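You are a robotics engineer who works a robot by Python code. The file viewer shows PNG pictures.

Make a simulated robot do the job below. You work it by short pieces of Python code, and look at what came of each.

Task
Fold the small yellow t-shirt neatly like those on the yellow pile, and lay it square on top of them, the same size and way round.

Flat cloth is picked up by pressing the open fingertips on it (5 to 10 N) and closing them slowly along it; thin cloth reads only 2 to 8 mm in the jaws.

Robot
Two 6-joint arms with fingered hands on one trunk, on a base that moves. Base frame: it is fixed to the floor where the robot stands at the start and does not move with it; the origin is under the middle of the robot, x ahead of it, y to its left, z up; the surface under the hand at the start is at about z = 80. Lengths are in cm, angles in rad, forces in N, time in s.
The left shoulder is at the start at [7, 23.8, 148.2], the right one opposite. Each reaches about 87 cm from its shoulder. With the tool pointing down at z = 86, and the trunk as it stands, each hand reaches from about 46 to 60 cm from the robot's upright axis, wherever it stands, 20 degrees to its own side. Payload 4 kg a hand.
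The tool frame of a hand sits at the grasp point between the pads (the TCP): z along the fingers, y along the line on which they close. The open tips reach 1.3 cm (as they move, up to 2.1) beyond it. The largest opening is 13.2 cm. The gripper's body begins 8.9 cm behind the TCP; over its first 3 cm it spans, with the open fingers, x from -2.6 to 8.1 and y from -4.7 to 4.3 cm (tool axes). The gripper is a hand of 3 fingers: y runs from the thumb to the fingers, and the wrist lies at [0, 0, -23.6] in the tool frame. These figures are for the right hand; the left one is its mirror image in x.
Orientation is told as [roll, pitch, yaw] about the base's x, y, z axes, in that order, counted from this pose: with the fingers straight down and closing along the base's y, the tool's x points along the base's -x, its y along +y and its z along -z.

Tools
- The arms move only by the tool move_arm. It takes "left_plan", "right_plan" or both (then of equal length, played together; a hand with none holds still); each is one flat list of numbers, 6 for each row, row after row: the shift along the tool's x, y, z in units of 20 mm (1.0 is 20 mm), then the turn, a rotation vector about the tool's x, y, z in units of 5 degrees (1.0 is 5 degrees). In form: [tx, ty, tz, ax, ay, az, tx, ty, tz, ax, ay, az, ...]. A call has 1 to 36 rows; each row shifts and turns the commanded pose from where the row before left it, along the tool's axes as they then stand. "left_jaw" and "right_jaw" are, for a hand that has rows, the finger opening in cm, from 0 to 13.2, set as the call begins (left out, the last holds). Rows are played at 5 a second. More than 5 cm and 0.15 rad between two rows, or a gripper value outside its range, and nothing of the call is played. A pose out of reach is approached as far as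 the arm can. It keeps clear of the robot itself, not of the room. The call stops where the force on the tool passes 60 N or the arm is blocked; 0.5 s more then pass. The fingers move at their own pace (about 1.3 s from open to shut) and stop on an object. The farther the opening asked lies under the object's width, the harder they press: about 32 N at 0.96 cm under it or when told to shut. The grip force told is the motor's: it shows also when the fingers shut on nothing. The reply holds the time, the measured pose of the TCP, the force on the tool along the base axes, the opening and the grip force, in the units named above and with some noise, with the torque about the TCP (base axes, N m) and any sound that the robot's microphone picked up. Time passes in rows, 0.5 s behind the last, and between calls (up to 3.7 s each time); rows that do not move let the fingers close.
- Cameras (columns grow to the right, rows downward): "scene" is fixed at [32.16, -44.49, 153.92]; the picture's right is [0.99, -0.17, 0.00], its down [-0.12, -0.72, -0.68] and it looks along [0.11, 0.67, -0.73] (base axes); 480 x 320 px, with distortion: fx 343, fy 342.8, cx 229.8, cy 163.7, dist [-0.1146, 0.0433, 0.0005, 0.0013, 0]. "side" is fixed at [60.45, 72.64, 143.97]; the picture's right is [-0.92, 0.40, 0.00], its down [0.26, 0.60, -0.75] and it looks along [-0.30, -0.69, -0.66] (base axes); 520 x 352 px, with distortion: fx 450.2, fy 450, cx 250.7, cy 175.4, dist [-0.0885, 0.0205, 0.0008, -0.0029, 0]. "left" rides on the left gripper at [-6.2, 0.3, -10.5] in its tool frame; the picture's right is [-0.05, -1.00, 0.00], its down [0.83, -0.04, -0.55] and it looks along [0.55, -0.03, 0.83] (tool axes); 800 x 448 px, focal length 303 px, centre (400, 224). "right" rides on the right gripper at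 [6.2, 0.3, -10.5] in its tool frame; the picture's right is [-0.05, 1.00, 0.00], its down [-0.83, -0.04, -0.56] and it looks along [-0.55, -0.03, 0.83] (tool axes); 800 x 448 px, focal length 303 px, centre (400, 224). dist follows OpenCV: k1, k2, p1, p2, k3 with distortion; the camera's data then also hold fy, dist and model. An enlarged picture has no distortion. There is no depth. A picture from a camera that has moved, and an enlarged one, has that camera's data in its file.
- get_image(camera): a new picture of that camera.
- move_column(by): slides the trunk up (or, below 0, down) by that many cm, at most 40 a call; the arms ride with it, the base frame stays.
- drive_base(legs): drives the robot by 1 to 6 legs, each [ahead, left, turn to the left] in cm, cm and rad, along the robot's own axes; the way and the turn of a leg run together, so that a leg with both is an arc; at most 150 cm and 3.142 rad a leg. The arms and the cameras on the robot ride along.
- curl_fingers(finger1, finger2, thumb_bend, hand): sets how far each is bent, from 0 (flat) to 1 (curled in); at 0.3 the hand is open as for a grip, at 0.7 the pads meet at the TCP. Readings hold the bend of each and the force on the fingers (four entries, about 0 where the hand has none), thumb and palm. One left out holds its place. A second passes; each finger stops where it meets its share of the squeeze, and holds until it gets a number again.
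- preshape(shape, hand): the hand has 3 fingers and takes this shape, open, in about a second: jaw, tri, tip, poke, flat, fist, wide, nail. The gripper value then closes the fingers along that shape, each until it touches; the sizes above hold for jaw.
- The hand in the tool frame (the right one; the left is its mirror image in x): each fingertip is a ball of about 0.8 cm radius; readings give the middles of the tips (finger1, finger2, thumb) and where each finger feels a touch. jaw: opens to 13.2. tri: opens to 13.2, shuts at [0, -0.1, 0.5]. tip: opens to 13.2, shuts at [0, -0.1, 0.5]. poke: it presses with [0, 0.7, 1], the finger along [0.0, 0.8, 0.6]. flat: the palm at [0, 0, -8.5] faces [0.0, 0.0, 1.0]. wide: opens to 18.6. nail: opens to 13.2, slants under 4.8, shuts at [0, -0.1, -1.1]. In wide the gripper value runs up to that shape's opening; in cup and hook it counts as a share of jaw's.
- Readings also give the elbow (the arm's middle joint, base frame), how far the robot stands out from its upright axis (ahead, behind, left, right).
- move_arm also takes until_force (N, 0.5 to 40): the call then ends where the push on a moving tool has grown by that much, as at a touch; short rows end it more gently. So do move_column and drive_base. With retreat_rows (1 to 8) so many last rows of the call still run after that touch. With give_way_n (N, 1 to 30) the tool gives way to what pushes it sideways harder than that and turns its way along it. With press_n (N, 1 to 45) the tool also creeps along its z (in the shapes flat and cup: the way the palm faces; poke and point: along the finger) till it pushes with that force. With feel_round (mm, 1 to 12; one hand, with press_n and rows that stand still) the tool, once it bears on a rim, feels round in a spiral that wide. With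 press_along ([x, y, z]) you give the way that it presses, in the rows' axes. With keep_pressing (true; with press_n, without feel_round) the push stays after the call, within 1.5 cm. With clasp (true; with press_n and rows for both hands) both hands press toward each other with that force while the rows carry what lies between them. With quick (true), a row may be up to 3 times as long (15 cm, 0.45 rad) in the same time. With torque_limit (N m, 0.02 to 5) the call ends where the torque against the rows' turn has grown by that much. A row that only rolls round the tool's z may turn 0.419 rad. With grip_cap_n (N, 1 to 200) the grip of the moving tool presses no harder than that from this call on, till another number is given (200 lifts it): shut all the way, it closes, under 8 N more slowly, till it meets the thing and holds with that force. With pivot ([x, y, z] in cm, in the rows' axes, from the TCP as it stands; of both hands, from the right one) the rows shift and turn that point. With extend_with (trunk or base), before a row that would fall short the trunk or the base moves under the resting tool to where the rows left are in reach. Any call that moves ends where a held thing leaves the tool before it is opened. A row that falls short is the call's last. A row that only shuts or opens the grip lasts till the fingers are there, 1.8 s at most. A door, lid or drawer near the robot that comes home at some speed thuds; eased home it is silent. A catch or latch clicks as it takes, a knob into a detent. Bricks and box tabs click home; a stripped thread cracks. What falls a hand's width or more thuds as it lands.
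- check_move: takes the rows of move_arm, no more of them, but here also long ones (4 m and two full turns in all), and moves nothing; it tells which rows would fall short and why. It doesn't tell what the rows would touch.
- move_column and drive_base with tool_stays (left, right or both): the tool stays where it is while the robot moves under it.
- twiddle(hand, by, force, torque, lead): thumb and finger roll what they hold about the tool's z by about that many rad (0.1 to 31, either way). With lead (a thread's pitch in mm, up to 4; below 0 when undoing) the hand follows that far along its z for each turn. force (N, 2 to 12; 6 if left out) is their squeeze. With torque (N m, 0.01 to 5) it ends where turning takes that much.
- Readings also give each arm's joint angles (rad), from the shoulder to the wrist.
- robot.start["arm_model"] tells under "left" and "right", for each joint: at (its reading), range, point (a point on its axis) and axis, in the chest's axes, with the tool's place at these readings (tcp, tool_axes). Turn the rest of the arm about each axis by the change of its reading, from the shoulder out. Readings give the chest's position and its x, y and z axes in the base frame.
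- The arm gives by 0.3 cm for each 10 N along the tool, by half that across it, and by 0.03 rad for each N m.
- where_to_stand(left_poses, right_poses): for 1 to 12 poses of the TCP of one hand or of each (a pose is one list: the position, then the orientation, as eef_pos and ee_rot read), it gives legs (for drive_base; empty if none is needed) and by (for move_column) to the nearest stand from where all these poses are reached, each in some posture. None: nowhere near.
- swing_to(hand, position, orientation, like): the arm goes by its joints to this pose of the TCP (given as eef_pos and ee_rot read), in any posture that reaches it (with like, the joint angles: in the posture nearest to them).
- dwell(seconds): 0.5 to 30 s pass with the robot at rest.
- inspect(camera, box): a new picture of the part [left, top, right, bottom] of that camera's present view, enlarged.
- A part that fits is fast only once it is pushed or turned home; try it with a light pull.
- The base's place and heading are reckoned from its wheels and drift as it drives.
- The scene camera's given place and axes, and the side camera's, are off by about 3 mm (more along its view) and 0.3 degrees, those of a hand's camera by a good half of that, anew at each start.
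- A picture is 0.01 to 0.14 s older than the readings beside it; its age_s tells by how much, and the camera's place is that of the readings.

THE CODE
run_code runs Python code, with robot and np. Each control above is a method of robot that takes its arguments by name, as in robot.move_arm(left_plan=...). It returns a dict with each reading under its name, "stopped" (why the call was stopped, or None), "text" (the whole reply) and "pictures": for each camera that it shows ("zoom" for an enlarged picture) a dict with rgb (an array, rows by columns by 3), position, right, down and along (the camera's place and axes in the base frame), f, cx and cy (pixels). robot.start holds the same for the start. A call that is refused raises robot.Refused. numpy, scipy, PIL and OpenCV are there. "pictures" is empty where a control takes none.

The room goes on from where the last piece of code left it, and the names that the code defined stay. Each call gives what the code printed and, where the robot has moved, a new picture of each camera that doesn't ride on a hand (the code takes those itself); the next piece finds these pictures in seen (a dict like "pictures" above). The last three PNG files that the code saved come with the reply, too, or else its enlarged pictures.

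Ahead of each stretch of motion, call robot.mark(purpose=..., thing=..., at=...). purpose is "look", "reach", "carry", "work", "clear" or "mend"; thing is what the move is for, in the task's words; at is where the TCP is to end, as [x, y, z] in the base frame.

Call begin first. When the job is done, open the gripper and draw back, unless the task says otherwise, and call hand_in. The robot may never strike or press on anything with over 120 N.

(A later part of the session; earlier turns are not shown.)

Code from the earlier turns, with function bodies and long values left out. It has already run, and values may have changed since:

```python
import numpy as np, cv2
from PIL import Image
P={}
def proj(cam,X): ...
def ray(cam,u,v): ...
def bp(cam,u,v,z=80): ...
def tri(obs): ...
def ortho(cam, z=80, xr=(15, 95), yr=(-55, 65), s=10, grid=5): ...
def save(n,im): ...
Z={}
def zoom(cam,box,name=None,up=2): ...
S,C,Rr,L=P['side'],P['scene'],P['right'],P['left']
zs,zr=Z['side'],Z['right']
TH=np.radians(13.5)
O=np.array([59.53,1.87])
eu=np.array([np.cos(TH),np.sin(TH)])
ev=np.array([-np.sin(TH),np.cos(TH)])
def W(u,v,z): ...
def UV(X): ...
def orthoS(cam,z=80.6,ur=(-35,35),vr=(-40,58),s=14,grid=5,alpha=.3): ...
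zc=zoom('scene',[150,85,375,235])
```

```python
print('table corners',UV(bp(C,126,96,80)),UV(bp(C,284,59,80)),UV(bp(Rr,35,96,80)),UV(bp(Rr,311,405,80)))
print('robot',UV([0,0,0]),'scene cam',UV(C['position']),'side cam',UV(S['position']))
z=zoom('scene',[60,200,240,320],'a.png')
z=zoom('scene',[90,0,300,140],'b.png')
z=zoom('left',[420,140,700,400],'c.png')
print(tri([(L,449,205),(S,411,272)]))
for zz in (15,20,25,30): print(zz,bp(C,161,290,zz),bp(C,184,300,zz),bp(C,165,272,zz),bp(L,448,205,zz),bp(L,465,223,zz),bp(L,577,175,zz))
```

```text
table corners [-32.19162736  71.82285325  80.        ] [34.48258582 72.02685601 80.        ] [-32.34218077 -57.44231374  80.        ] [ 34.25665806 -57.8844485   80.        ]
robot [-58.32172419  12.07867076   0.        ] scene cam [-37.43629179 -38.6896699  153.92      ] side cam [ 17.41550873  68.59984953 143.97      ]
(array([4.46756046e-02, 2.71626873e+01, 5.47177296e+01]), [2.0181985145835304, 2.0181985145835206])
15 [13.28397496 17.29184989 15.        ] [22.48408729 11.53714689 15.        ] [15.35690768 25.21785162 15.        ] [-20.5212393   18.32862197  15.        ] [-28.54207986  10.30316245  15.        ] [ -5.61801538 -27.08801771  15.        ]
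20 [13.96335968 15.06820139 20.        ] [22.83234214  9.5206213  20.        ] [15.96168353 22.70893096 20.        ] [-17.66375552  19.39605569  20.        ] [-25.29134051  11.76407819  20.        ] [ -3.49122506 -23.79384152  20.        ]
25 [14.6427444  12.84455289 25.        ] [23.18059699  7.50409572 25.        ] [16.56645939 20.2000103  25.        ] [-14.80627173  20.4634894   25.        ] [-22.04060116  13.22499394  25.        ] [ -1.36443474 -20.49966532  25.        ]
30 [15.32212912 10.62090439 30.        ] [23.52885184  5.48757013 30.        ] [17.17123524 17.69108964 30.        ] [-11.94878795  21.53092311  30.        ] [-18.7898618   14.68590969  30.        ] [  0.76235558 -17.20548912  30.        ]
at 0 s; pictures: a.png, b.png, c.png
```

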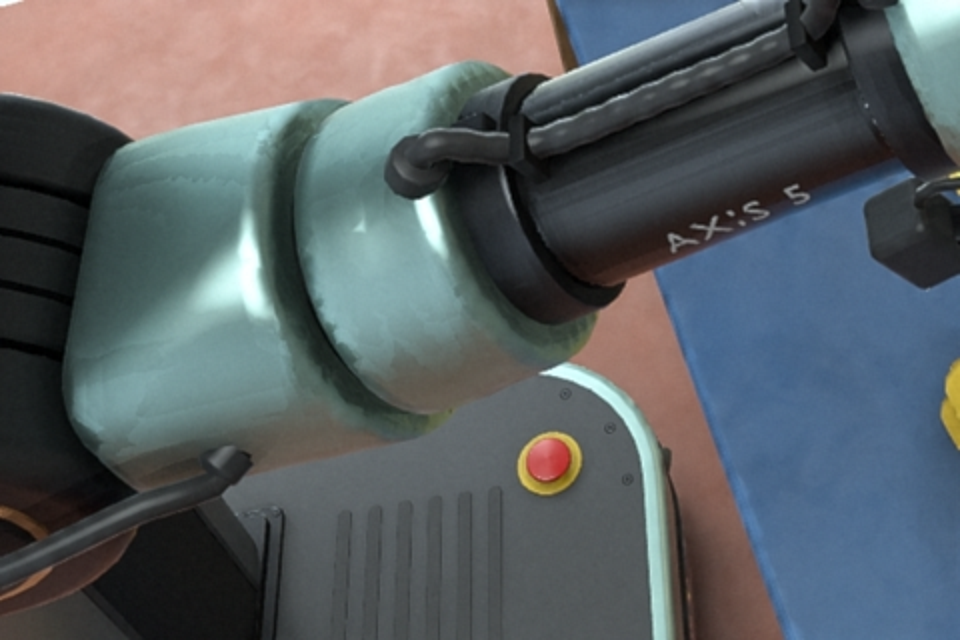

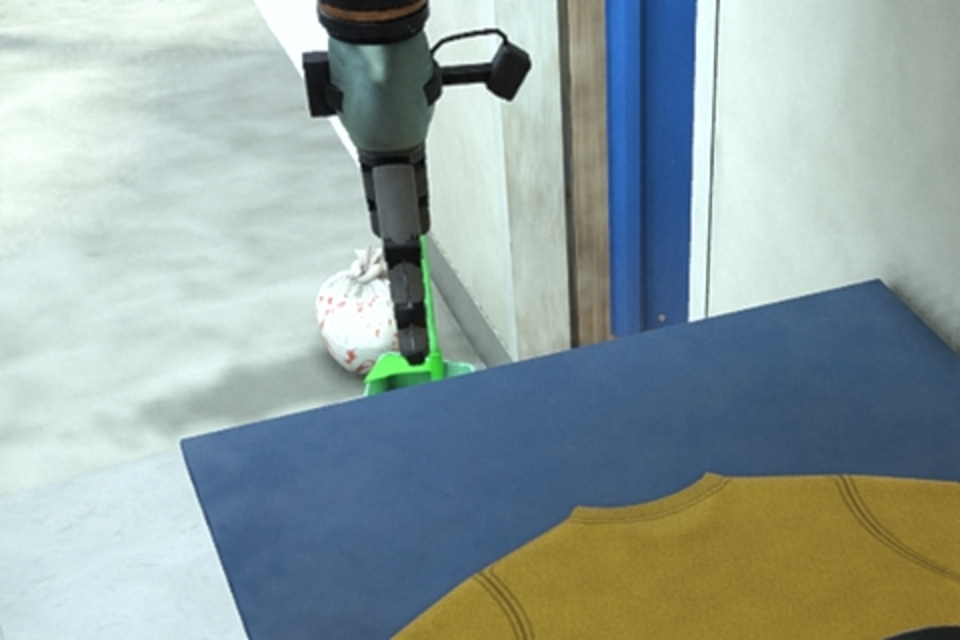

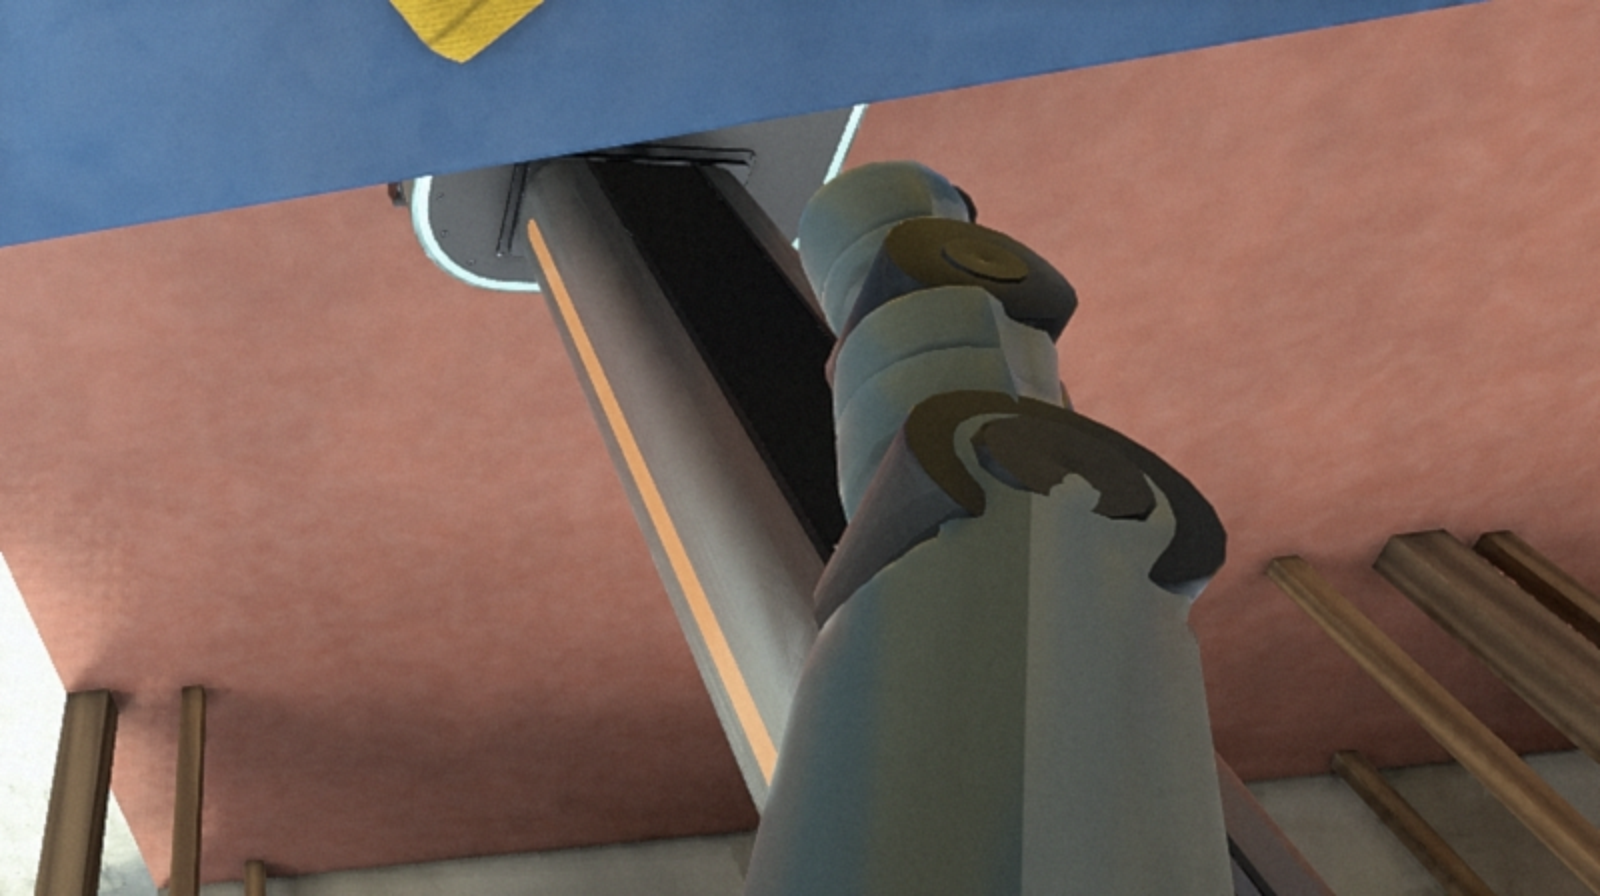

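```python
from scipy.spatial.transform import Rotation as Rot, Slerp
from scipy.optimize import least_squares
print('leg',UV(bp(C,164,205.6,0)))
for px in [(440,5),(465,10),(490,5),(430,80),(452,75)]:
    d=ray(S,*px); 
    print(px,[np.round(S['position']+d*(y-S['position'][1])/d[1],1) for y in (15,8,0)])
AM=robot.start['arm_model']
R0=np.array([[-1,0,0],[0,1,0],[0,0,-1.]])
def rpy2R(r): return Rot.from_euler('xyz',r).as_matrix()@R0
def R2rpy(R): return Rot.from_matrix(R@R0.T).as_euler('xyz')
def rod(a,t):
    K=np.array([[0,-a[2],a[1]],[a[2],0,-a[0]],[-a[1],a[0],0]]);return np.eye(3)+np.sin(t)*K+(1-np.cos(t))*K@K
ARM={h:dict(at=np.array(m['at']),rng=np.array(m['range']),pt=np.array(m['point']),ax=np.array(m['axis']),tcp=np.array(m['tcp']),R=np.array(m['tool_axes']).T) for h,m in AM.items()}
def fk(h,q):
    m=ARM[h];R=np.eye(3);t=np.zeros(3);pts=[]
    for i in range(7):
        pts.append(R@m['pt'][i]+t)
        if i==2: continue
        a=m['ax'][i]/np.linalg.norm(m['ax'][i]);Ri=rod(a,q[i]-m['at'][i])
        t=t+R@(m['pt'][i]-Ri@m['pt'][i]);R=R@Ri
    return R@m['tcp']+t,R@m['R'],np.array(pts)
IDX=[0,1,3,4,5,6]
def ik(h,p,R,q0,margin=0.02):
    m=ARM[h];lo=m['rng'][IDX,0]+margin;hi=m['rng'][IDX,1]-margin
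    def f(x):
        q=np.zeros(7);q[IDX]=x;pp,RR,_=fk(h,q)
        return np.r_[pp-p,20*Rot.from_matrix(RR@R.T).as_rotvec()]
    s=least_squares(f,np.clip(np.array(q0)[IDX],lo+1e-4,hi-1e-4),bounds=(lo,hi),xtol=1e-5,ftol=1e-6,max_nfev=60)
    q=np.zeros(7);q[IDX]=s.x
    return q,np.linalg.norm(s.fun)
for h in ARM:
    print(h,np.round(fk(h,np.zeros(7))[2],1),np.round(fk(h,np.zeros(7))[0],1),np.round(fk(h,np.zeros(7))[1],2))
```

```text
leg [-27.02556341  79.1769368    0.        ]
(440, 5) [array([ -1. ,  15. , 116.3]), array([ -8.4,   8. , 112.9]), array([-17. ,   0. , 109.1])]
(465, 10) [array([ -7.6,  15. , 114.5]), array([-15.9,   8. , 111. ]), array([-25.3,   0. , 106.9])]
(490, 5) [array([-14. ,  15. , 114.7]), array([-23.1,   8. , 111.2]), array([-33.4,   0. , 107.1])]
(430, 80) [array([ -3.5,  15. , 100.8]), array([-11.3,   8. ,  95.6]), array([-20.2,   0. ,  89.6])]
(452, 75) [array([ -9.4,  15. , 100.8]), array([-17.9,   8. ,  95.5]), array([-27.6,   0. ,  89.5])]
left [[  6.8  16.6   0.1]
 [  6.8  23.6   0.1]
 [  6.8  23.6  -9.5]
 [  9.8  23.7 -32. ]
 [  6.8  23.7 -42.1]
 [  6.9  23.7 -63.5]
 [  6.9  23.7 -69. ]] [  6.9  23.7 -87.2] [[ 0.  1.  0.]
 [ 1. -0.  0.]
 [ 0.  0. -1.]]
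right [[  6.8 -16.9   0. ]
 [  6.8 -23.9   0. ]
 [  6.8 -23.9  -9.6]
 [  9.8 -23.9 -32. ]
 [  6.8 -23.9 -42.1]
 [  6.9 -23.8 -63.6]
 [  6.9 -23.8 -69.1]] [  6.9 -23.8 -87.2] [[-0.  1.  0.]
 [ 1.  0.  0.]
 [ 0.  0. -1.]]
at 0 s; pictures: none, as the robot has not moved
```

```python
def Rz(a): return Rot.from_euler('z',a,degrees=True).as_matrix()
RS=Rz(13.5)
def ORI(az,lean_u=0,lean_v=0):
    # az: heading of tool y (thumb->fingers) in the shirt frame, 0 = +u ; lean: fingers point toward +u / +v by that many degrees
    R=Rz(az-90)@R0
    R=Rot.from_rotvec([lean_v,-lean_u,0],degrees=True).as_matrix()@R
    return RS@R
def chest(ru,rv,psi,H): return W(ru,rv,H),RS@Rz(psi)
QN={'left':np.array([.3,0,0,1.3,0,-1.6,0]),'right':np.array([.3,0,0,1.3,0,-1.6,0])}
def solve(h,st,p,R,q0=None):
    c,Rc=chest(*st)
    return ik(h,Rc.T@(p-c),Rc.T@R,QN[h] if q0 is None else q0)
for st in [(-43,21,-8,146),(-43,21,-8,124),(-43,21,-10,120),(-52,19,0,140),(-50,19,0,146),(-42,23,-10,122)]:
    print(st)
    for nm,h,p,R in [('nearS','left',W(-24.5,37,82),ORI(32)),('nearS end','left',W(5,37,84),ORI(-32,-20)),('nearS end2','left',W(10,35,84),ORI(-32,0)),('nearH','right',W(-15.7,2.3,82),ORI(0)),('nearH end','right',W(-5,2.3,84),ORI(0,-20)),
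        ('farS','left',W(25,37,82),ORI(-32)),('farS end','left',W(-5,37,84),ORI(32,30)),('farH','right',W(16,2.3,82),ORI(0)),('farH end','right',W(5,2.3,84),ORI(0,30))]:
        q,e=solve(h,st,p,R);print('  ',nm,np.round(q[IDX],2),round(e,2))
```

```text
(-43, 21, -8, 146)
   nearS [-0.73 -0.21  1.9  -0.17 -1.17  0.62] 0.0
   nearS end [ 0.48 -0.    0.76  0.05 -1.59 -0.43] 0.0
   nearS end2 [ 0.34 -0.05  1.03 -0.04 -1.37 -0.39] 0.0
   nearH [-0.33 -0.29  1.66 -0.28 -1.33 -0.17] 0.0
   nearH end [ 0.3  -0.23  1.   -0.23 -1.66 -0.01] 0.0
   farS [ 0.83  0.02  0.19  0.02 -0.85 -0.45] 5.32
   farS end [-0.49 -0.14  1.76 -0.21 -0.75  0.71] 0.0
   farH [ 0.81 -0.19  0.19 -0.16 -0.89  0.09] 3.82
   farH end [-0.04 -0.25  1.36 -0.2  -0.81 -0.11] 0.0
(-43, 21, -8, 124)
   nearS [-0.67 -0.38  2.49 -0.29 -1.92  0.39] 4.4
   nearS end [ 0.24  0.14  1.71  0.36 -1.99 -0.28] 7.96
   nearS end2 [ 0.34 -0.09  1.71 -0.1  -1.99 -0.44] 1.53
   nearH [-0.31 -0.38  2.33 -0.28 -1.99 -0.37] 3.13
   nearH end [ 0.11 -0.38  1.82 -0.44 -1.99 -0.25] 7.44
   farS [ 0.88  0.03  0.77  0.02 -1.65 -0.44] 0.0
   farS end [-0.53 -0.38  2.48 -0.24 -1.39  0.38] 0.55
   farH [ 0.74 -0.26  0.98 -0.2  -1.74  0.01] 0.0
   farH end [-0.01 -0.38  2.02 -0.2  -1.5  -0.3 ] 1.78
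(-43, 21, -10, 120)
   nearS [-0.62 -0.38  2.49 -0.34 -1.99  0.41] 7.39
   nearS end [ 0.17  0.43  1.91  0.85 -1.99 -0.01] 8.99
   nearS end2 [ 0.29 -0.05  1.86 -0.07 -1.99 -0.41] 4.1
   nearH [-0.33 -0.38  2.44 -0.21 -1.99 -0.41] 5.27
   nearH end [ 0.11 -0.38  1.9  -0.39 -1.99 -0.29] 10.23
   farS [ 0.85  0.07  0.94  0.05 -1.8  -0.43] 0.0
   farS end [-0.38 -0.38  2.49 -0.34 -1.59  0.41] 2.96
   farH [ 0.79 -0.31  1.01 -0.22 -1.82 -0.01] 0.0
   farH end [ 0.08 -0.38  2.06 -0.16 -1.65 -0.32] 2.99
(-52, 19, 0, 140)
   nearS [-0.44 -0.25  1.95 -0.22 -1.5   0.47] 0.0
   nearS end [ 0.94 -0.08  0.19 -0.02 -1.39 -0.48] 2.49
   nearS end2 [ 0.94 -0.12  0.19 -0.08 -1.12 -0.43] 0.45
   nearH [-0.16 -0.24  1.73 -0.24 -1.56 -0.04] 0.0
   nearH end [ 0.49 -0.14  0.94 -0.09 -1.78  0.08] 0.0
   farS [ 0.96 -0.07  0.19 -0.04 -0.82 -0.48] 10.66
   farS end [-0.19 -0.19  1.73 -0.17 -1.01  0.52] 0.0
   farH [ 0.93 -0.1   0.19 -0.07 -0.96  0.11] 4.84
   farH end [ 0.13 -0.18  1.38 -0.2  -0.99  0.04] 0.0
(-50, 19, 0, 146)
   nearS [-0.45 -0.2   1.77 -0.18 -1.31  0.52] 0.0
   nearS end [ 0.84 -0.08  0.19 -0.03 -1.25 -0.48] 3.58
   nearS end2 [ 0.84 -0.12  0.19 -0.09 -0.98 -0.43] 1.63
   nearH [-0.19 -0.2   1.56 -0.21 -1.38  0.  ] 0.0
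   nearH end [ 0.49 -0.12  0.73 -0.08 -1.58  0.09] 0.0
   farS [ 0.87 -0.07  0.19 -0.05 -0.72 -0.48] 11.87
   farS end [-0.21 -0.16  1.55 -0.16 -0.82  0.56] 0.0
   farH [ 0.84 -0.1   0.19 -0.07 -0.84  0.11] 6.12
   farH end [ 0.11 -0.16  1.21 -0.2  -0.81  0.08] 0.0
(-42, 23, -10, 122)
   nearS [-0.65 -0.38  2.49 -0.27 -1.99  0.44] 6.48
   nearS end [ 0.16  0.3   1.88  0.68 -1.99 -0.09] 8.85
   nearS end2 [ 0.28 -0.14  1.83 -0.19 -1.99 -0.44] 2.95
   nearH [-0.34 -0.38  2.41 -0.28 -1.99 -0.44] 3.25
   nearH end [ 0.08 -0.38  1.9  -0.46 -1.99 -0.33] 8.63
   farS [ 0.81  0.03  0.96  0.02 -1.77 -0.4 ] 0.0
   farS end [-0.49 -0.38  2.49 -0.24 -1.48  0.41] 2.62
   farH [ 0.74 -0.27  1.05 -0.21 -1.8  -0.04] 0.0
   farH end [ 0.01 -0.38  2.07 -0.19 -1.58 -0.34] 1.62
at 0 s; pictures: none, as the robot has not moved
```

```python
ST=robot.start
def upd(r):
    global ST
    ST=r;return r
def pose(h,r=None):
    r=ST if r is None else r
    return np.array(r[h+'_eef_pos'],float),rpy2R(r[h+'_ee_rot'])
def rows_from(p,R,poses):
    out=[]
    for pp,RR in poses:
        out+=list(R.T@(pp-p)/2)+list(Rot.from_matrix(R.T@RR).as_rotvec(degrees=True)/5)
        p,R=pp,RR
    return [float(x) for x in out]
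def relpose(st,p,R):
    # same pose relative to the robot as it now stands
    c,Rc=chest(*st);c0=np.array(ST['chest position']);Rc0=Rz(np.degrees(ST['robot x, y, heading'][2]))
    return c0+Rc0@Rc.T@(p-c),Rc0@Rc.T@R
def chk(st,L=None,Rr_=None):
    kw={}
    if L: kw['left_plan']=rows_from(*pose('left'),[relpose(st,*x) for x in L])
    if Rr_: kw['right_plan']=rows_from(*pose('right'),[relpose(st,*x) for x in Rr_])
    return robot.check_move(**kw)['text']
st=(-43,21,-8,147)
print(chk(st,[(W(-24.5,37,90),ORI(32)),(W(-24.5,37,82),ORI(32)),(W(-20,37,92),ORI(20)),(W(-10,37,96),ORI(0,-10)),(W(4,37,84),ORI(-32,-20)),(W(10,35,84),ORI(-32,0))],
 [(W(-15.7,2.3,90),ORI(0)),(W(-15.7,2.3,82),ORI(0)),(W(-13,2.3,85),ORI(0)),(W(-10,2.3,87),ORI(0,-10)),(W(-5,2.3,84),ORI(0,-20)),(W(0,2.3,84),ORI(0,0))]))
st=(-43,21,-8,131)
print(chk(st,[(W(10,35,90),ORI(-32,0)),(W(25,37,82),ORI(-32)),(W(10,37,96),ORI(0,10)),(W(-4,37,84),ORI(32,20)),(W(-10,35,84),ORI(32,0))],
 [(W(0,2.3,90),ORI(0)),(W(16,2.3,82),ORI(0)),(W(10,2.3,87),ORI(0,10)),(W(5,2.3,84),ORI(0,20)),(W(0,2.3,84),ORI(0,0))]))
```

```text
left hand would fall short: row 1, 2, 3, 4 (row 1: the arm would meet the robot's body; short by 3.8 cm and 0.105 rad; another posture of the arm reaches the last pose; with extend_with the robot looks for a place from which the rows are in reach)
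right hand would fall short: row 1, 2, 3, 4, 5, 6 (row 1: the arm would meet the robot's body; short by 11.4 cm and 0.803 rad; no clear posture reaches the last pose from here; it does with the base 7.1 cm ahead and 7.1 to the left; it does with the tool turned by [0.262, 0.035, 0.0] rad about the base axes; with extend_with the robot looks for a place from which the rows are in reach)
left fingertips at the last pose, as now bent (base frame): [[56.8, 17.6, 84.8], [57.8, 19.8, 84.8], [43.7, 24.7, 84.9]]
right fingertips at the last pose, as now bent (base frame): [[52.6, -9.9, 84.7], [52.9, -12.3, 84.7], [38.0, -13.3, 84.8]]
left hand would fall short: row 1, 3, 4, 5 (row 1: joint 5 at its end (1 is at the shoulder); short by 15.1 cm and 1.134 rad; no clear posture reaches the last pose from here; it does with the base -7.1 cm ahead and -7.1 to the left; it does with the tool turned by [-0.192, -0.175, 0.0] rad about the base axes; with extend_with the robot looks for a place from which the rows are in reach)
right hand would fall short: row 1, 2, 3, 4, 5 (row 1: the arm would meet the robot's body; short by 7.9 cm and 0.908 rad; no clear posture reaches the last pose from here; it does with the base 0.0 cm ahead and 10.0 to the left; it does with the tool turned by [0.524, 0.07, 0.0] rad about the base axes; with extend_with the robot looks for a place from which the rows are in reach)
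left fingertips at the last pose, as now bent (base frame): [[37.1, 22.6, 100.8], [35.6, 24.5, 100.8], [25.0, 13.9, 100.8]]
right fingertips at the last pose, as now bent (base frame): [[52.6, -9.9, 100.7], [52.9, -12.3, 100.7], [38.0, -13.3, 100.8]]
at 0 s; pictures: scene, side
```

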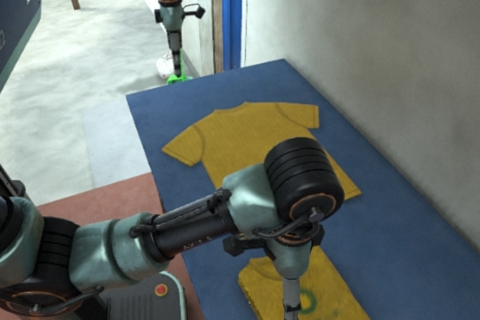

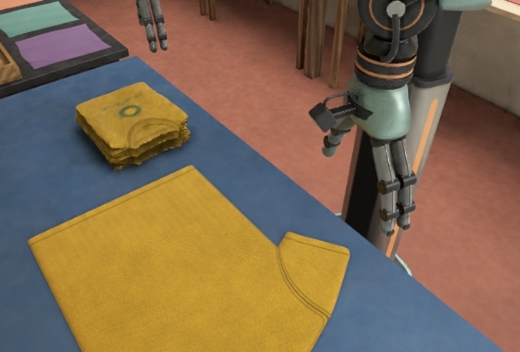

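```python
import re,time
def fkw(h,q):
    p,R,_=fk(h,q);c0=np.array(ST['chest position']);Rc0=np.array(ST['chest axes']).T
    return c0+Rc0@p,Rc0@R
t0=time.time()
qs=np.array(ST['right_joint angles'])
for q1 in (-0.5,-0.2,0.1,0.4,0.7,1.0):
  for q4 in (1.0,1.7):
    q=np.array([q1,0,0,q4,0,max(-(q1+q4),-1.9),0.])
    path=[fkw('right',qs+(q-qs)*t) for t in np.linspace(0,1,9)[1:]]
    q2s=np.arange(-0.02,-0.41,-0.02)
    for q2 in q2s:
        qq=q.copy();qq[1]=q2;path.append(fkw('right',qq))
    r=robot.check_move(right_plan=rows_from(*pose('right'),path))
    m=re.search(r'row (\d+)',r['text'])
    print(q1,q4,(round(q2s[int(m.group(1))-9],2) if int(m.group(1))>8 else 'early') if m else 'ok',r['text'].split('(')[1][:90] if m else '')
print(time.time()-t0,r.keys())
```

```text
-0.5 1.0 -0.18 row 17: the arm would meet the robot's body; short by 1.4 cm and 0.017 rad; no clear postu
-0.5 1.7 -0.18 row 17: the arm would meet the robot's body; short by 0.9 cm and 0.017 rad; no clear postu
-0.2 1.0 -0.18 row 17: the arm would meet the robot's body; short by 0.4 cm and 0.0 rad; no clear posture
-0.2 1.7 -0.2 row 18: the arm would meet the robot's body; short by 1.3 cm and 0.017 rad; no clear postu
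0.1 1.0 -0.18 row 17: the arm would meet the robot's body; short by 0.4 cm and 0.0 rad; no clear posture
0.1 1.7 -0.2 row 18: the arm would meet the robot's body; short by 1.4 cm and 0.017 rad; no clear postu
0.4 1.0 -0.2 row 18: the arm would meet the robot's body; short by 0.8 cm and 0.017 rad; no clear postu
0.4 1.7 -0.2 row 18: the arm would meet the robot's body; short by 0.4 cm and 0.0 rad; no clear posture
0.7 1.0 -0.3 row 23: the arm would meet the robot's body; short by 1.3 cm and 0.017 rad; the last pose 
0.7 1.7 -0.3 row 23: the arm would meet the robot's body; short by 0.9 cm and 0.017 rad; no clear postu
1.0 1.0 -0.36 row 26: the arm would meet the robot's body; short by 0.7 cm and 0.017 rad; no clear postu
1.0 1.7 -0.36 row 26: the arm would meet the robot's body; short by 0.4 cm and 0.0 rad; the last pose is
7.172220706939697 dict_keys(['stopped', 'text', 'right hand would fall short', 'right fingertips at the last pose, as now bent (base frame)', 'pictures'])
at 0 s; pictures: scene, side
```

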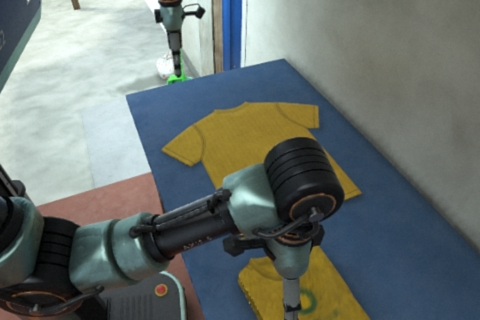

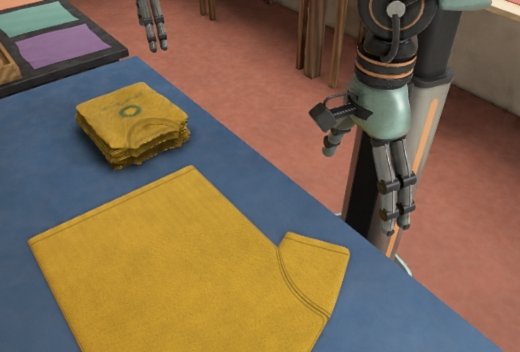

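```python
def q2lim(q1): return np.interp(q1,[.4,.7,1.0],[-.16,-.26,-.32])
def margin(h,q):
    m=ARM[h]['rng']
    return min(q[1]-q2lim(q[0]),(q[3]-.3)*.3,(m[3,1]-q[3])*.5,(2.0-abs(q[5]))*.5,(3-abs(q[6]))*.5,(2.86-abs(q[4]))*.5)
def evalst(st,items,verbose=False):
    w=9
    for nm,h,p,R in items:
        q,e=solve(h,st,p,R);mm=margin(h,q)-(e*.1 if e>.05 else 0);w=min(w,mm)
        if verbose: print('  ',nm,np.round(q[IDX],2),round(e,2),round(mm,3))
    return w
near=[('nearS','left',W(-24.5,37,82),ORI(32,0,-6)),('nearS mid','left',W(-12,37,95),ORI(0,0,-10)),('nearS end','left',W(4,37,84),ORI(-32,-15,-6)),('nearS end2','left',W(10,35,84),ORI(-32,0,-6)),
      ('nearH','right',W(-15.7,2.3,82),ORI(0,0,7)),('nearH mid','right',W(-11,2.3,87),ORI(0,0,12)),('nearH end','right',W(-5,2.3,84),ORI(0,-15,10))]
far=[('farS','left',W(25,37,82),ORI(-32,3,-6)),('farS mid','left',W(12,37,95),ORI(0,0,-15)),('farS end','left',W(-4,37,84),ORI(32,15,-15)),('farS end2','left',W(-10,35,84),ORI(32,0,-18)),('farH','right',W(16,2.3,82),ORI(0,0,7)),('farH mid','right',W(11,2.3,87),ORI(0,0,12)),('farH end','right',W(5,2.3,84),ORI(0,15,15))]
res=[]
for ru in (-43,-44.5):
  for psi in (-10,-7,-4):
    for rv in (20,22,24,26):
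        a=evalst((ru,rv,psi,148.5),near);b=max((evalst((ru,rv,psi,H),far),H) for H in (122,126,130))
        res.append((min(a,b[0]),ru,psi,rv,a,b))
res.sort(reverse=True)
for r in res[:6]: print(np.round(r[:5],3),r[5])
_,ru,psi,rv,a,b=res[0]
evalst((ru,rv,psi,148.5),near,1);evalst((ru,rv,psi,b[1]),far,1)
```

```text
[ -0.098 -44.5   -10.     20.     -0.073] (np.float64(-0.09833380794354521), 130)
[ -0.114 -43.    -10.     20.     -0.073] (np.float64(-0.11411593625666168), 130)
[-1.26e-01 -4.45e+01 -1.00e+01  2.20e+01 -2.00e-02] (np.float64(-0.12550680399626574), 130)
[-1.38e-01 -4.45e+01 -7.00e+00  2.00e+01 -3.30e-02] (np.float64(-0.13794346718296996), 130)
[-1.47e-01 -4.45e+01 -1.00e+01  2.40e+01 -1.70e-02] (np.float64(-0.14718324265029148), 130)
[-1.47e-01 -4.30e+01 -1.00e+01  2.20e+01 -1.80e-02] (np.float64(-0.1474836606004163), 130)
   nearS [-0.68 -0.04  1.8   0.08 -1.11  0.67] 0.0 0.123
   nearS mid [-0.42  0.14  2.08  0.3  -1.62  0.26] 0.0 0.191
   nearS end [ 0.4   0.09  0.82  0.22 -1.47 -0.48] 0.0 0.157
   nearS end2 [ 0.38  0.05  0.87  0.16 -1.25 -0.46] 0.0 0.171
   nearH [-0.23 -0.23  1.5  -0.11 -1.29 -0.19] 0.0 -0.073
   nearH mid [-0.12 -0.21  1.56 -0.01 -1.48 -0.19] 0.0 -0.051
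   nearH end [ 0.35 -0.19  0.86 -0.03 -1.5  -0.08] 0.0 -0.03
   farS [ 0.87  0.12  0.59  0.18 -1.4  -0.5 ] 0.0 0.086
   farS mid [ 0.43  0.31  1.68  0.64 -1.99  0.36] 1.05 -0.098
   farS end [-0.35  0.33  2.22  0.47 -1.49  0.95] 0.0 0.149
   farS end2 [-0.34  0.29  2.23  0.58 -1.74  0.98] 0.0 0.128
   farH [ 0.91 -0.23  0.49 -0.02 -1.41  0.01] 0.0 0.058
   farH mid [ 0.62 -0.24  1.15  0.02 -1.79 -0.03] 0.0 -0.005
   farH end [ 0.2  -0.25  1.65  0.05 -1.63 -0.14] 0.0 -0.091
at 0 s; pictures: none, as the robot has not moved
```

```python
near=[('nearS pre','left',W(-24.5,37,89),ORI(32,0,-6)),('nearS','left',W(-24.5,37,82),ORI(32,0,-6)),('nearS mid','left',W(-12,37,95),ORI(0,0,-10)),('nearS end','left',W(4,37,84),ORI(-32,-15,-6)),('nearS end2','left',W(10,35,84),ORI(-32,0,-6)),
      ('nearH pre','right',W(-15.7,2.3,89),ORI(0,0,10)),('nearH','right',W(-15.7,2.3,82),ORI(0,0,8)),('nearH mid','right',W(-11,2.3,87),ORI(0,0,12)),('nearH end','right',W(-5,2.3,84),ORI(0,-15,12))]
far=[('farS','left',W(25,37,82),ORI(-32,3,-6)),('farS mid','left',W(12,37,95),ORI(0,18,-10)),('farS end','left',W(-4,37,84),ORI(32,25,-10)),('farS end2','left',W(-10,35,84),ORI(32,10,-12)),('farH','right',W(16,2.3,82),ORI(0,0,7)),('farH mid','right',W(11,2.3,87),ORI(0,10,14)),('farH end','right',W(5,2.3,84),ORI(0,20,19))]
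for st in [(-44,19,-7),(-44,18,-6)]:
    print(st);evalst((*st,148.8),near,1);evalst((*st,127),far,1)
```

```text
(-44, 19, -7)
   nearS pre [-0.75 -0.05  2.06  0.07 -1.31  0.63] 0.0 0.111
   nearS [-0.66 -0.03  1.79  0.09 -1.12  0.62] 0.0 0.125
   nearS mid [-0.39  0.11  2.06  0.28 -1.63  0.19] 0.0 0.183
   nearS end [ 0.44  0.06  0.75  0.18 -1.45 -0.51] 0.0 0.135
   nearS end2 [ 0.42  0.02  0.81  0.13 -1.22 -0.49] 0.0 0.152
   nearH pre [-0.33 -0.24  1.8  -0.06 -1.5  -0.19] 0.0 -0.083
   nearH [-0.27 -0.21  1.53 -0.07 -1.28 -0.16] 0.0 -0.047
   nearH mid [-0.17 -0.19  1.6   0.02 -1.46 -0.15] 0.0 -0.03
   nearH end [ 0.29 -0.15  0.95  0.05 -1.51 -0.07] 0.0 0.009
   farS [ 0.88  0.08  0.66  0.16 -1.49 -0.51] 0.0 0.108
   farS mid [ 0.34  0.18  1.96  0.34 -1.95  0.27] 0.0 0.026
   farS end [-0.42  0.15  2.35  0.22 -1.46  0.8 ] 0.0 0.082
   farS end2 [-0.4   0.07  2.39  0.25 -1.78  0.79] 0.0 0.06
   farH [ 0.77 -0.22  0.85 -0.03 -1.63  0.03] 0.0 0.058
   farH mid [ 0.45 -0.22  1.52  0.06 -1.81 -0.03] 0.0 -0.04
   farH end [ 0.11 -0.18  1.84  0.19 -1.64 -0.09] 0.0 -0.023
(-44, 18, -6)
   nearS pre [-0.74 -0.01  2.06  0.1  -1.31  0.63] 0.0 0.146
   nearS [-0.65 -0.01  1.78  0.11 -1.13  0.61] 0.0 0.15
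   nearS mid [-0.38  0.13  2.05  0.3  -1.64  0.18] 0.0 0.182
   nearS end [ 0.46  0.06  0.72  0.18 -1.44 -0.53] 0.0 0.126
   nearS end2 [ 0.44  0.02  0.78  0.14 -1.21 -0.51] 0.0 0.145
   nearH pre [-0.34 -0.26  1.81 -0.08 -1.49 -0.18] 0.0 -0.102
   nearH [-0.28 -0.22  1.53 -0.08 -1.27 -0.14] 0.0 -0.061
   nearH mid [-0.18 -0.2   1.61  0.01 -1.46 -0.14] 0.0 -0.043
   nearH end [ 0.27 -0.16  0.97  0.05 -1.52 -0.05] 0.0 0.004
   farS [ 0.91  0.08  0.61  0.15 -1.47 -0.53] 0.0 0.094
   farS mid [ 0.35  0.19  1.94  0.35 -1.94  0.26] 0.0 0.029
   farS end [-0.41  0.19  2.34  0.25 -1.46  0.81] 0.0 0.087
   farS end2 [-0.38  0.11  2.39  0.29 -1.78  0.81] 0.0 0.064
   farH [ 0.75 -0.22  0.88 -0.04 -1.64  0.04] 0.0 0.054
   farH mid [ 0.44 -0.22  1.53  0.05 -1.81 -0.01] 0.0 -0.049
   farH end [ 0.1  -0.2   1.85  0.17 -1.64 -0.08] 0.0 -0.035
at 0 s; pictures: none, as the robot has not moved
```

```python
def base(): 
    b=ST['robot x, y, heading'];return np.array(b[:2]),b[2]
def leg_to(ru,rv,psi):
    p,h=base();t=W(ru,rv,0)[:2]-p;dh=np.radians(13.5+psi)-h
    d=Rz(-np.degrees(h))[:2,:2]@t
    return [float(d[0]),float(d[1]),float(dh)]
def show(r=None):
    r=ST if r is None else r
    print('t',r.get('clock'),'stopped',r.get('stopped'))
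    for h in ('left','right'):
        print(' ',h,np.round(UV(r[h+'_eef_pos']),2),'F',r[h+'_force'],'w',r[h+'_grip_width'],'gf',r[h+'_grasp_force'],'ff',r[h+'_finger forces'],'q',r[h+'_joint angles'])
    b=r['robot x, y, heading'];print('  base',np.round(UV([b[0],b[1],0])[:2],2),round(np.degrees(b[2])-13.5,2),'chest z',r['chest position'][2])
lg=leg_to(-44,22,-7);print(lg)
robot.mark(purpose='reach',thing='near sleeve and hem of the small yellow t-shirt',at=[float(x) for x in W(-24.5,37,88)])
r=upd(robot.drive_base(legs=[lg]));print(r['text']);show()
```

```text
[11.899239219590184, 12.71755982373349, 0.10644640137963142]
clock: 2.0
left_eef_pos: [38.82, 56.66, 106.4]
left_ee_rot: [-0.005, 0.003, 0.108]
left_force: [-0.3, 0.2, -0.2]
left_moment: [-0.02, -0.06, 0.01]
left_grip_width: 13.19
left_grasp_force: 0.0
left_shape: jaw
left_bend: [0.3, 0.3, 0.3]
left_finger forces: [0.1, 0.0, 0.0, 0.0, 0.0, 0.0]
left_fingertips: [[-1.17, 7.34, 0.48], [1.17, 7.4, 0.38], [-0.02, -7.47, 0.39]]
left_joint angles: [-0.593, 1.499, 0.0, 2.197, 1.148, -1.138, 2.267]
left_elbow: [13.7, 69.8, 144.6]
right_eef_pos: [57.27, -5.09, 103.13]
right_ee_rot: [-0.002, 0.005, 0.112]
right_force: [0.0, 0.1, 0.0]
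right_moment: [-0.03, -0.02, 0.0]
right_grip_width: 13.19
right_grasp_force: 0.1
right_shape: jaw
right_bend: [0.3, 0.3, 0.3]
right_finger forces: [0.0, 0.1, 0.0, 0.0, 0.0, 0.0]
right_fingertips: [[1.17, 7.37, 0.46], [-1.15, 7.46, 0.45], [-0.06, -7.51, 0.4]]
right_joint angles: [0.101, -0.002, 0.0, 1.894, 0.0, -1.998, -1.574]
right_elbow: [27.3, -8.6, 116.6]
trunk travel left (down, up): [-92.7, 1.3]
robot x, y, heading: [11.81, 13.67, 0.108]
stands out: [47.0, 26.0, 63.0, 32.0]
chest position: [11.91, 13.93, 148.1]
chest axes: [[0.9941, 0.1082, -0.0028], [-0.1082, 0.9941, -0.0026], [0.0025, 0.0028, 1.0]]
t 2.0 stopped None
  left [ -7.35  58.11 106.4 ] F [-0.3, 0.2, -0.2] w 13.19 gf 0.0 ff [0.1, 0.0, 0.0, 0.0, 0.0, 0.0] q [-0.593, 1.499, 0.0, 2.197, 1.148, -1.138, 2.267]
  right [ -3.82  -6.24 103.13] F [0.0, 0.1, 0.0] w 13.19 gf 0.1 ff [0.0, 0.1, 0.0, 0.0, 0.0, 0.0] q [0.101, -0.002, 0.0, 1.894, 0.0, -1.998, -1.574]
  base [-43.65  22.61] -7.31 chest z 148.1
at 2 s; pictures: scene, side
```

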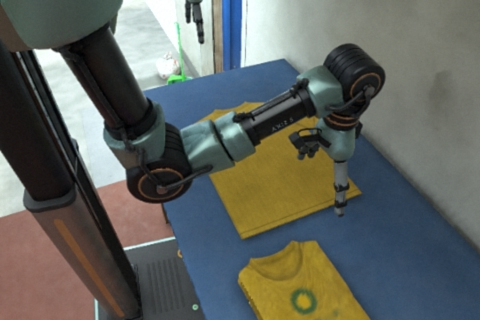

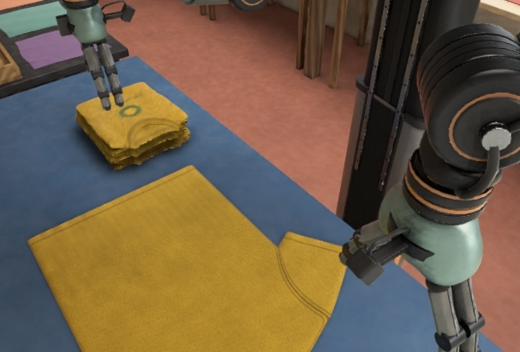

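```python
from scipy.interpolate import CubicSpline, PchipInterpolator
def ease(t,a=.25):
    # trapezoid speed profile with smooth ends
    tt=np.linspace(0,1,401);v=np.minimum(1,np.minimum(tt,1-tt)/a);v=v*v*(3-2*v)*.85+.15
    s=np.r_[0,np.cumsum((v[1:]+v[:-1])/2)];return np.interp(t,tt,s/s[-1])
def path(wps,n,ts=None,eas=True):
    ps=np.array([w[0] for w in wps]);Rm=wps[0][1]
    if ts is None:
        d=[max(np.linalg.norm(ps[i+1]-ps[i]),25*Rot.from_matrix(wps[i][1].T@wps[i+1][1]).magnitude(),1e-3) for i in range(len(ps)-1)]
        ts=np.r_[0,np.cumsum(d)]/np.sum(d)
    f=PchipInterpolator(ts,ps);sl=Slerp(ts,Rot.from_matrix([w[1] for w in wps]))
    t=np.linspace(0,1,n+1)[1:];t=ease(t) if eas else t;t=np.clip(t,0,1)
    return [(f(x),sl(x).as_matrix()) for x in t]
def plans(L=None,R=None):
    kw={}
    if L is not None: kw['left_plan']=rows_from(*pose('left'),L)
    if R is not None: kw['right_plan']=rows_from(*pose('right'),R)
    return kw
def check(L=None,R=None):
    kw=plans(L,R)
    for k,v in kw.items():
        a=np.array(v).reshape(-1,6);print(k,len(a),'max step',round(2*np.linalg.norm(a[:,:3],axis=1).max(),2),round(np.radians(5)*np.linalg.norm(a[:,3:],axis=1).max(),3))
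    t=robot.check_move(**kw)['text'];print('\n'.join(l for l in t.split('\n') if 'fingertips' not in l));return t
def move(L=None,R=None,**kw):
    r=upd(robot.move_arm(**plans(L,R),**kw));show();return r
def pic(c): return robot.get_image(camera=c)['pictures'][c]
def mark(p,thing,at): robot.mark(purpose=p,thing=thing,at=[round(float(x),1) for x in at])
pl,pr=pic('left'),pic('right')
save('a.png',orthoS(pl,vr=(0,75)));save('b.png',orthoS(pr,vr=(-35,40)))
Lp=path([pose('left'),(W(-18,46,98),ORI(50,0,-5)),(W(-24.5,37,87),ORI(32,0,-6))],14)
Rp=path([pose('right'),(W(-11,-1,96),ORI(35,0,7)),(W(-15.7,2.3,87),ORI(0,0,8))],14)
check(Lp,Rp)
```

```text
left_plan 14 max step 3.09 0.097
right_plan 14 max step 2.36 0.132
left hand would fall short: row 12, 13, 14 (row 12: the arm would meet the robot's body; short by 1.0 cm and 0.017 rad; no clear posture reaches the last pose from here; it does with the base -7.1 cm ahead and -7.1 to the left; it does with the tool turned by [-0.192, 0.175, -0.017] rad about the base axes; with extend_with the robot looks for a place from which the rows are in reach)
at 2 s; pictures: scene, side, a.png, b.png
```

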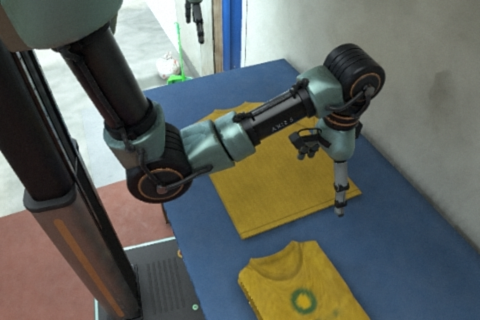

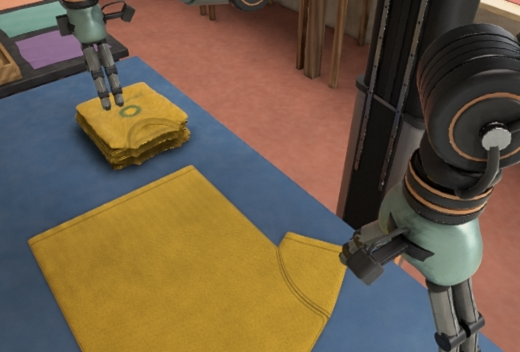

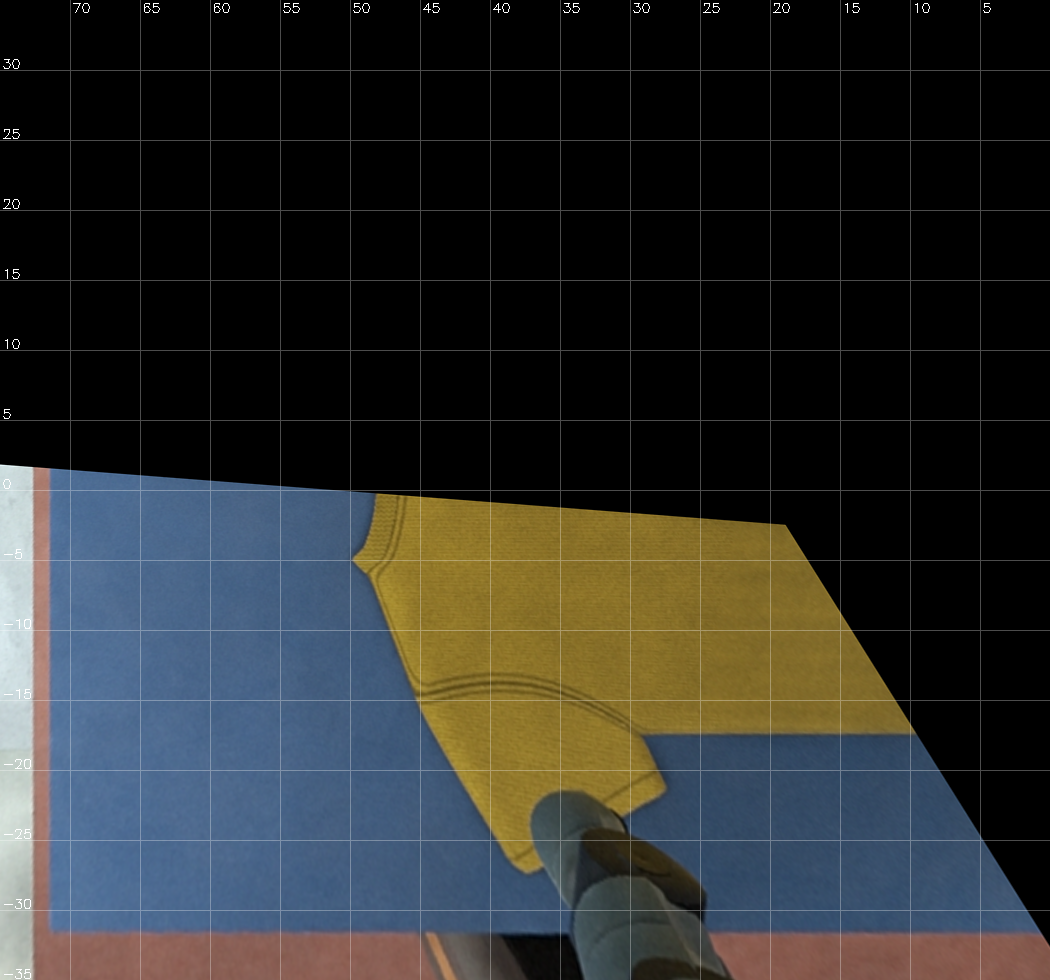

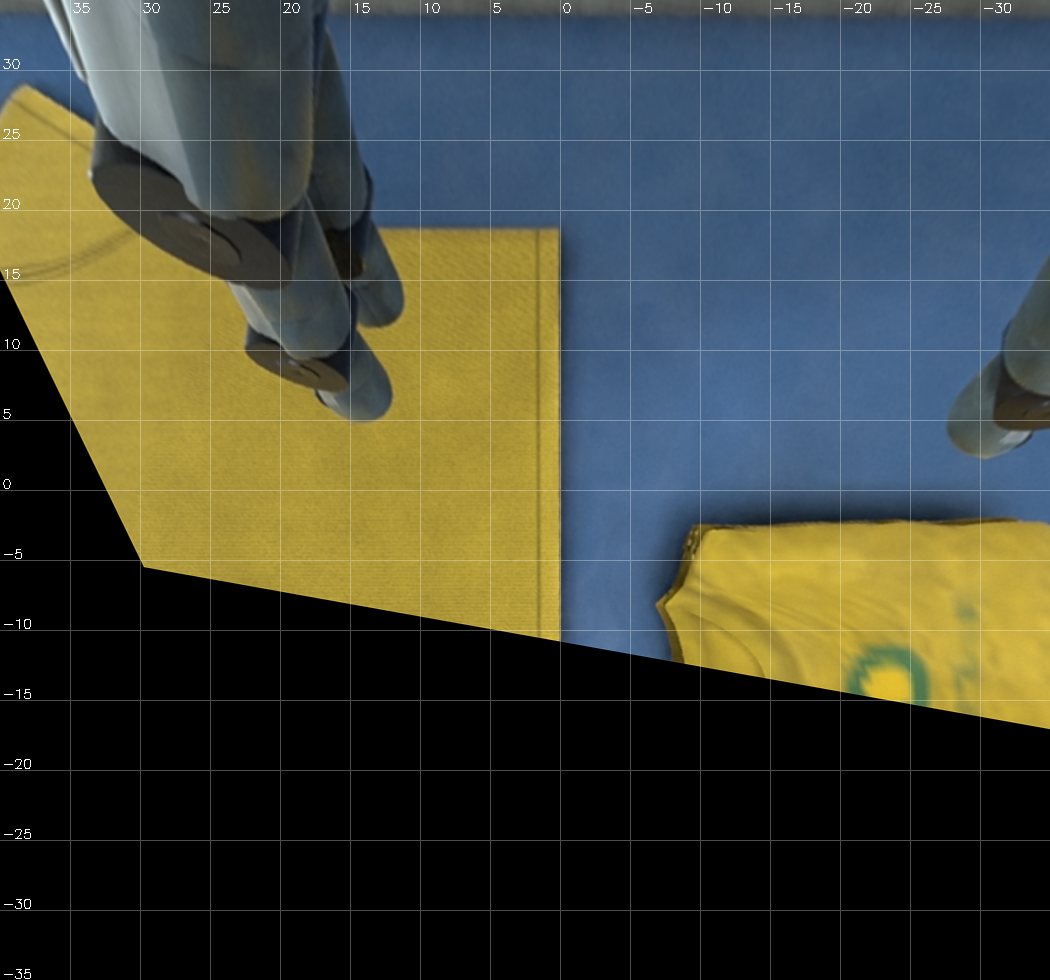

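```python
def quick(h,wps,n=14):
    p=path([pose(h)]+wps,n)
    t=robot.check_move(**{h+'_plan':rows_from(*pose(h),p)})['text']
    m=re.search(r'short: (row [\d, ]+)\((.*?);(.*?);',t)
    return (m.group(1)+m.group(2)+m.group(3)) if m else 'ok'
def cur(): 
    b=ST['robot x, y, heading'];u=UV([b[0],b[1],0]);return (u[0],u[1],np.degrees(b[2])-13.5,ST['chest position'][2])
for az,lu,lv in [(32,0,-6),(32,0,-9),(32,0,-12),(32,3,-9),(32,-3,-6),(20,0,-9),(10,0,-9),(32,5,-12)]:
    R=ORI(az,lu,lv)
    print(az,lu,lv,quick('left',[(W(-18,46,98),ORI(50,0,-5)),(W(-24,37,87),R),(W(-24,37,82),R)],20),np.round(solve('left',cur(),W(-24,37,87),R)[0][IDX],2))
```

```text
32 0 -6 row 14, 15 row 14: the arm would meet the robot's body short by 1.3 cm and 0.017 rad [-0.73 -0.21  2.   -0.05 -1.27  0.56]
32 0 -9 row 15 row 15: the arm would meet the robot's body short by 0.9 cm and 0.017 rad [-0.73 -0.15  2.    0.05 -1.27  0.57]
32 0 -12 ok [-0.73 -0.09  2.    0.15 -1.26  0.58]
32 3 -9 row 15 row 15: the arm would meet the robot's body short by 1.3 cm and 0.035 rad [-0.76 -0.16  2.01  0.05 -1.19  0.56]
32 -3 -6 row 14, 15 row 14: the arm would meet the robot's body short by 1.1 cm and 0.017 rad [-0.69 -0.2   1.99 -0.05 -1.34  0.58]
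20 0 -9 row 15 row 15: the arm would meet the robot's body short by 0.9 cm and 0.035 rad [-0.73 -0.15  2.    0.05 -1.27  0.36]
10 0 -9 row 15 row 15: the arm would meet the robot's body short by 0.9 cm and 0.052 rad [-0.73 -0.15  2.    0.05 -1.27  0.19]
32 5 -12 ok [-0.79 -0.11  2.01  0.14 -1.13  0.55]
at 2 s; pictures: scene, side
```

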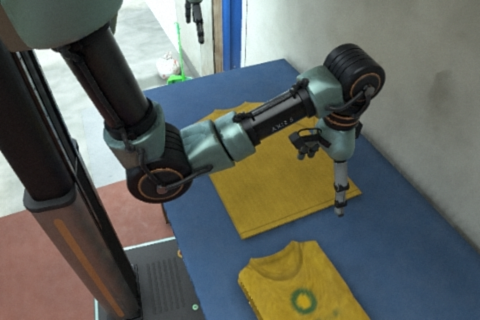

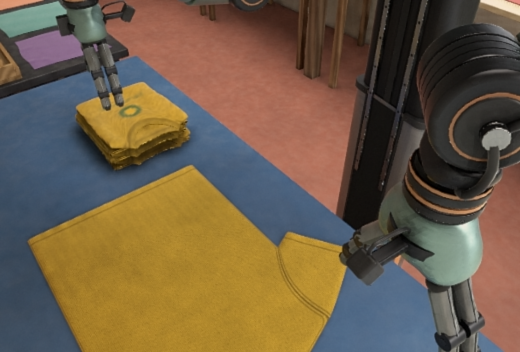

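```python
def OR2(az,side=0,fwd=0):
    # side: lean about the closing line (fingers point to the left of the thumb->fingers direction); fwd: lean toward the fingers' side
    R=Rz(-90)@R0
    R=Rot.from_euler('x',side,degrees=True).as_matrix()@R
    R=Rot.from_euler('y',-fwd,degrees=True).as_matrix()@R
    return RS@Rz(az)@R
RL=OR2(25,-14,4);RR=OR2(0,6,4)
Lp=path([pose('left'),(W(-17,46,97),ORI(50,2,-9)),(W(-24,37,86),RL)],14)
Rp=path([pose('right'),(W(-10,-1,96),ORI(35,2,7)),(W(-15.2,2.5,86),RR)],14)
t=check(Lp,Rp)
if 'short' not in t:
    mark('reach','near sleeve and hem corner of the small yellow t-shirt',Lp[-1][0])
    r=move(Lp,Rp,left_jaw=4.5,right_jaw=4.5)
    print(r['left_fingertips'],r['right_fingertips'],r['left_bend'])
    pl,pr=pic('left'),pic('right')
    save('a.png',np.vstack([pl['rgb'],pr['rgb']]))
    save('b.png',np.hstack([orthoS(pl,ur=(-35,-10),vr=(20,45),s=28,grid=1,alpha=.15),orthoS(pr,ur=(-28,-3),vr=(-8,17),s=28,grid=1,alpha=.15)]))
```

```text
left_plan 14 max step 3.09 0.101
right_plan 14 max step 2.65 0.132
every row is in reach
t 5.3 stopped None
  left [-24.28  36.85  86.13] F [1.1, 1.2, 1.3] w 4.54 gf 0.1 ff [0.0, 0.0, 0.1, 0.1, 0.1, 0.0] q [-0.829, -0.141, 0.0, 1.988, 0.113, -0.986, 0.391]
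  right [-15.44   2.31  86.02] F [-0.2, -0.2, 0.0] w 4.47 gf 0.1 ff [0.1, 0.1, 0.0, 0.0, 0.1, 0.0] q [-0.356, -0.164, 0.0, 1.77, -0.04, -1.356, -0.187]
  base [-43.65  22.61] -7.31 chest z 148.11
[[-1.15, 3.03, 0.53], [1.2, 3.09, 0.5], [0.01, -3.17, 0.38]] [[1.18, 3.01, 0.51], [-1.12, 2.99, 0.53], [-0.01, -3.08, 0.41]] [0.57, 0.57, 0.56]
at 5 s; pictures: scene, side, a.png, b.png
```

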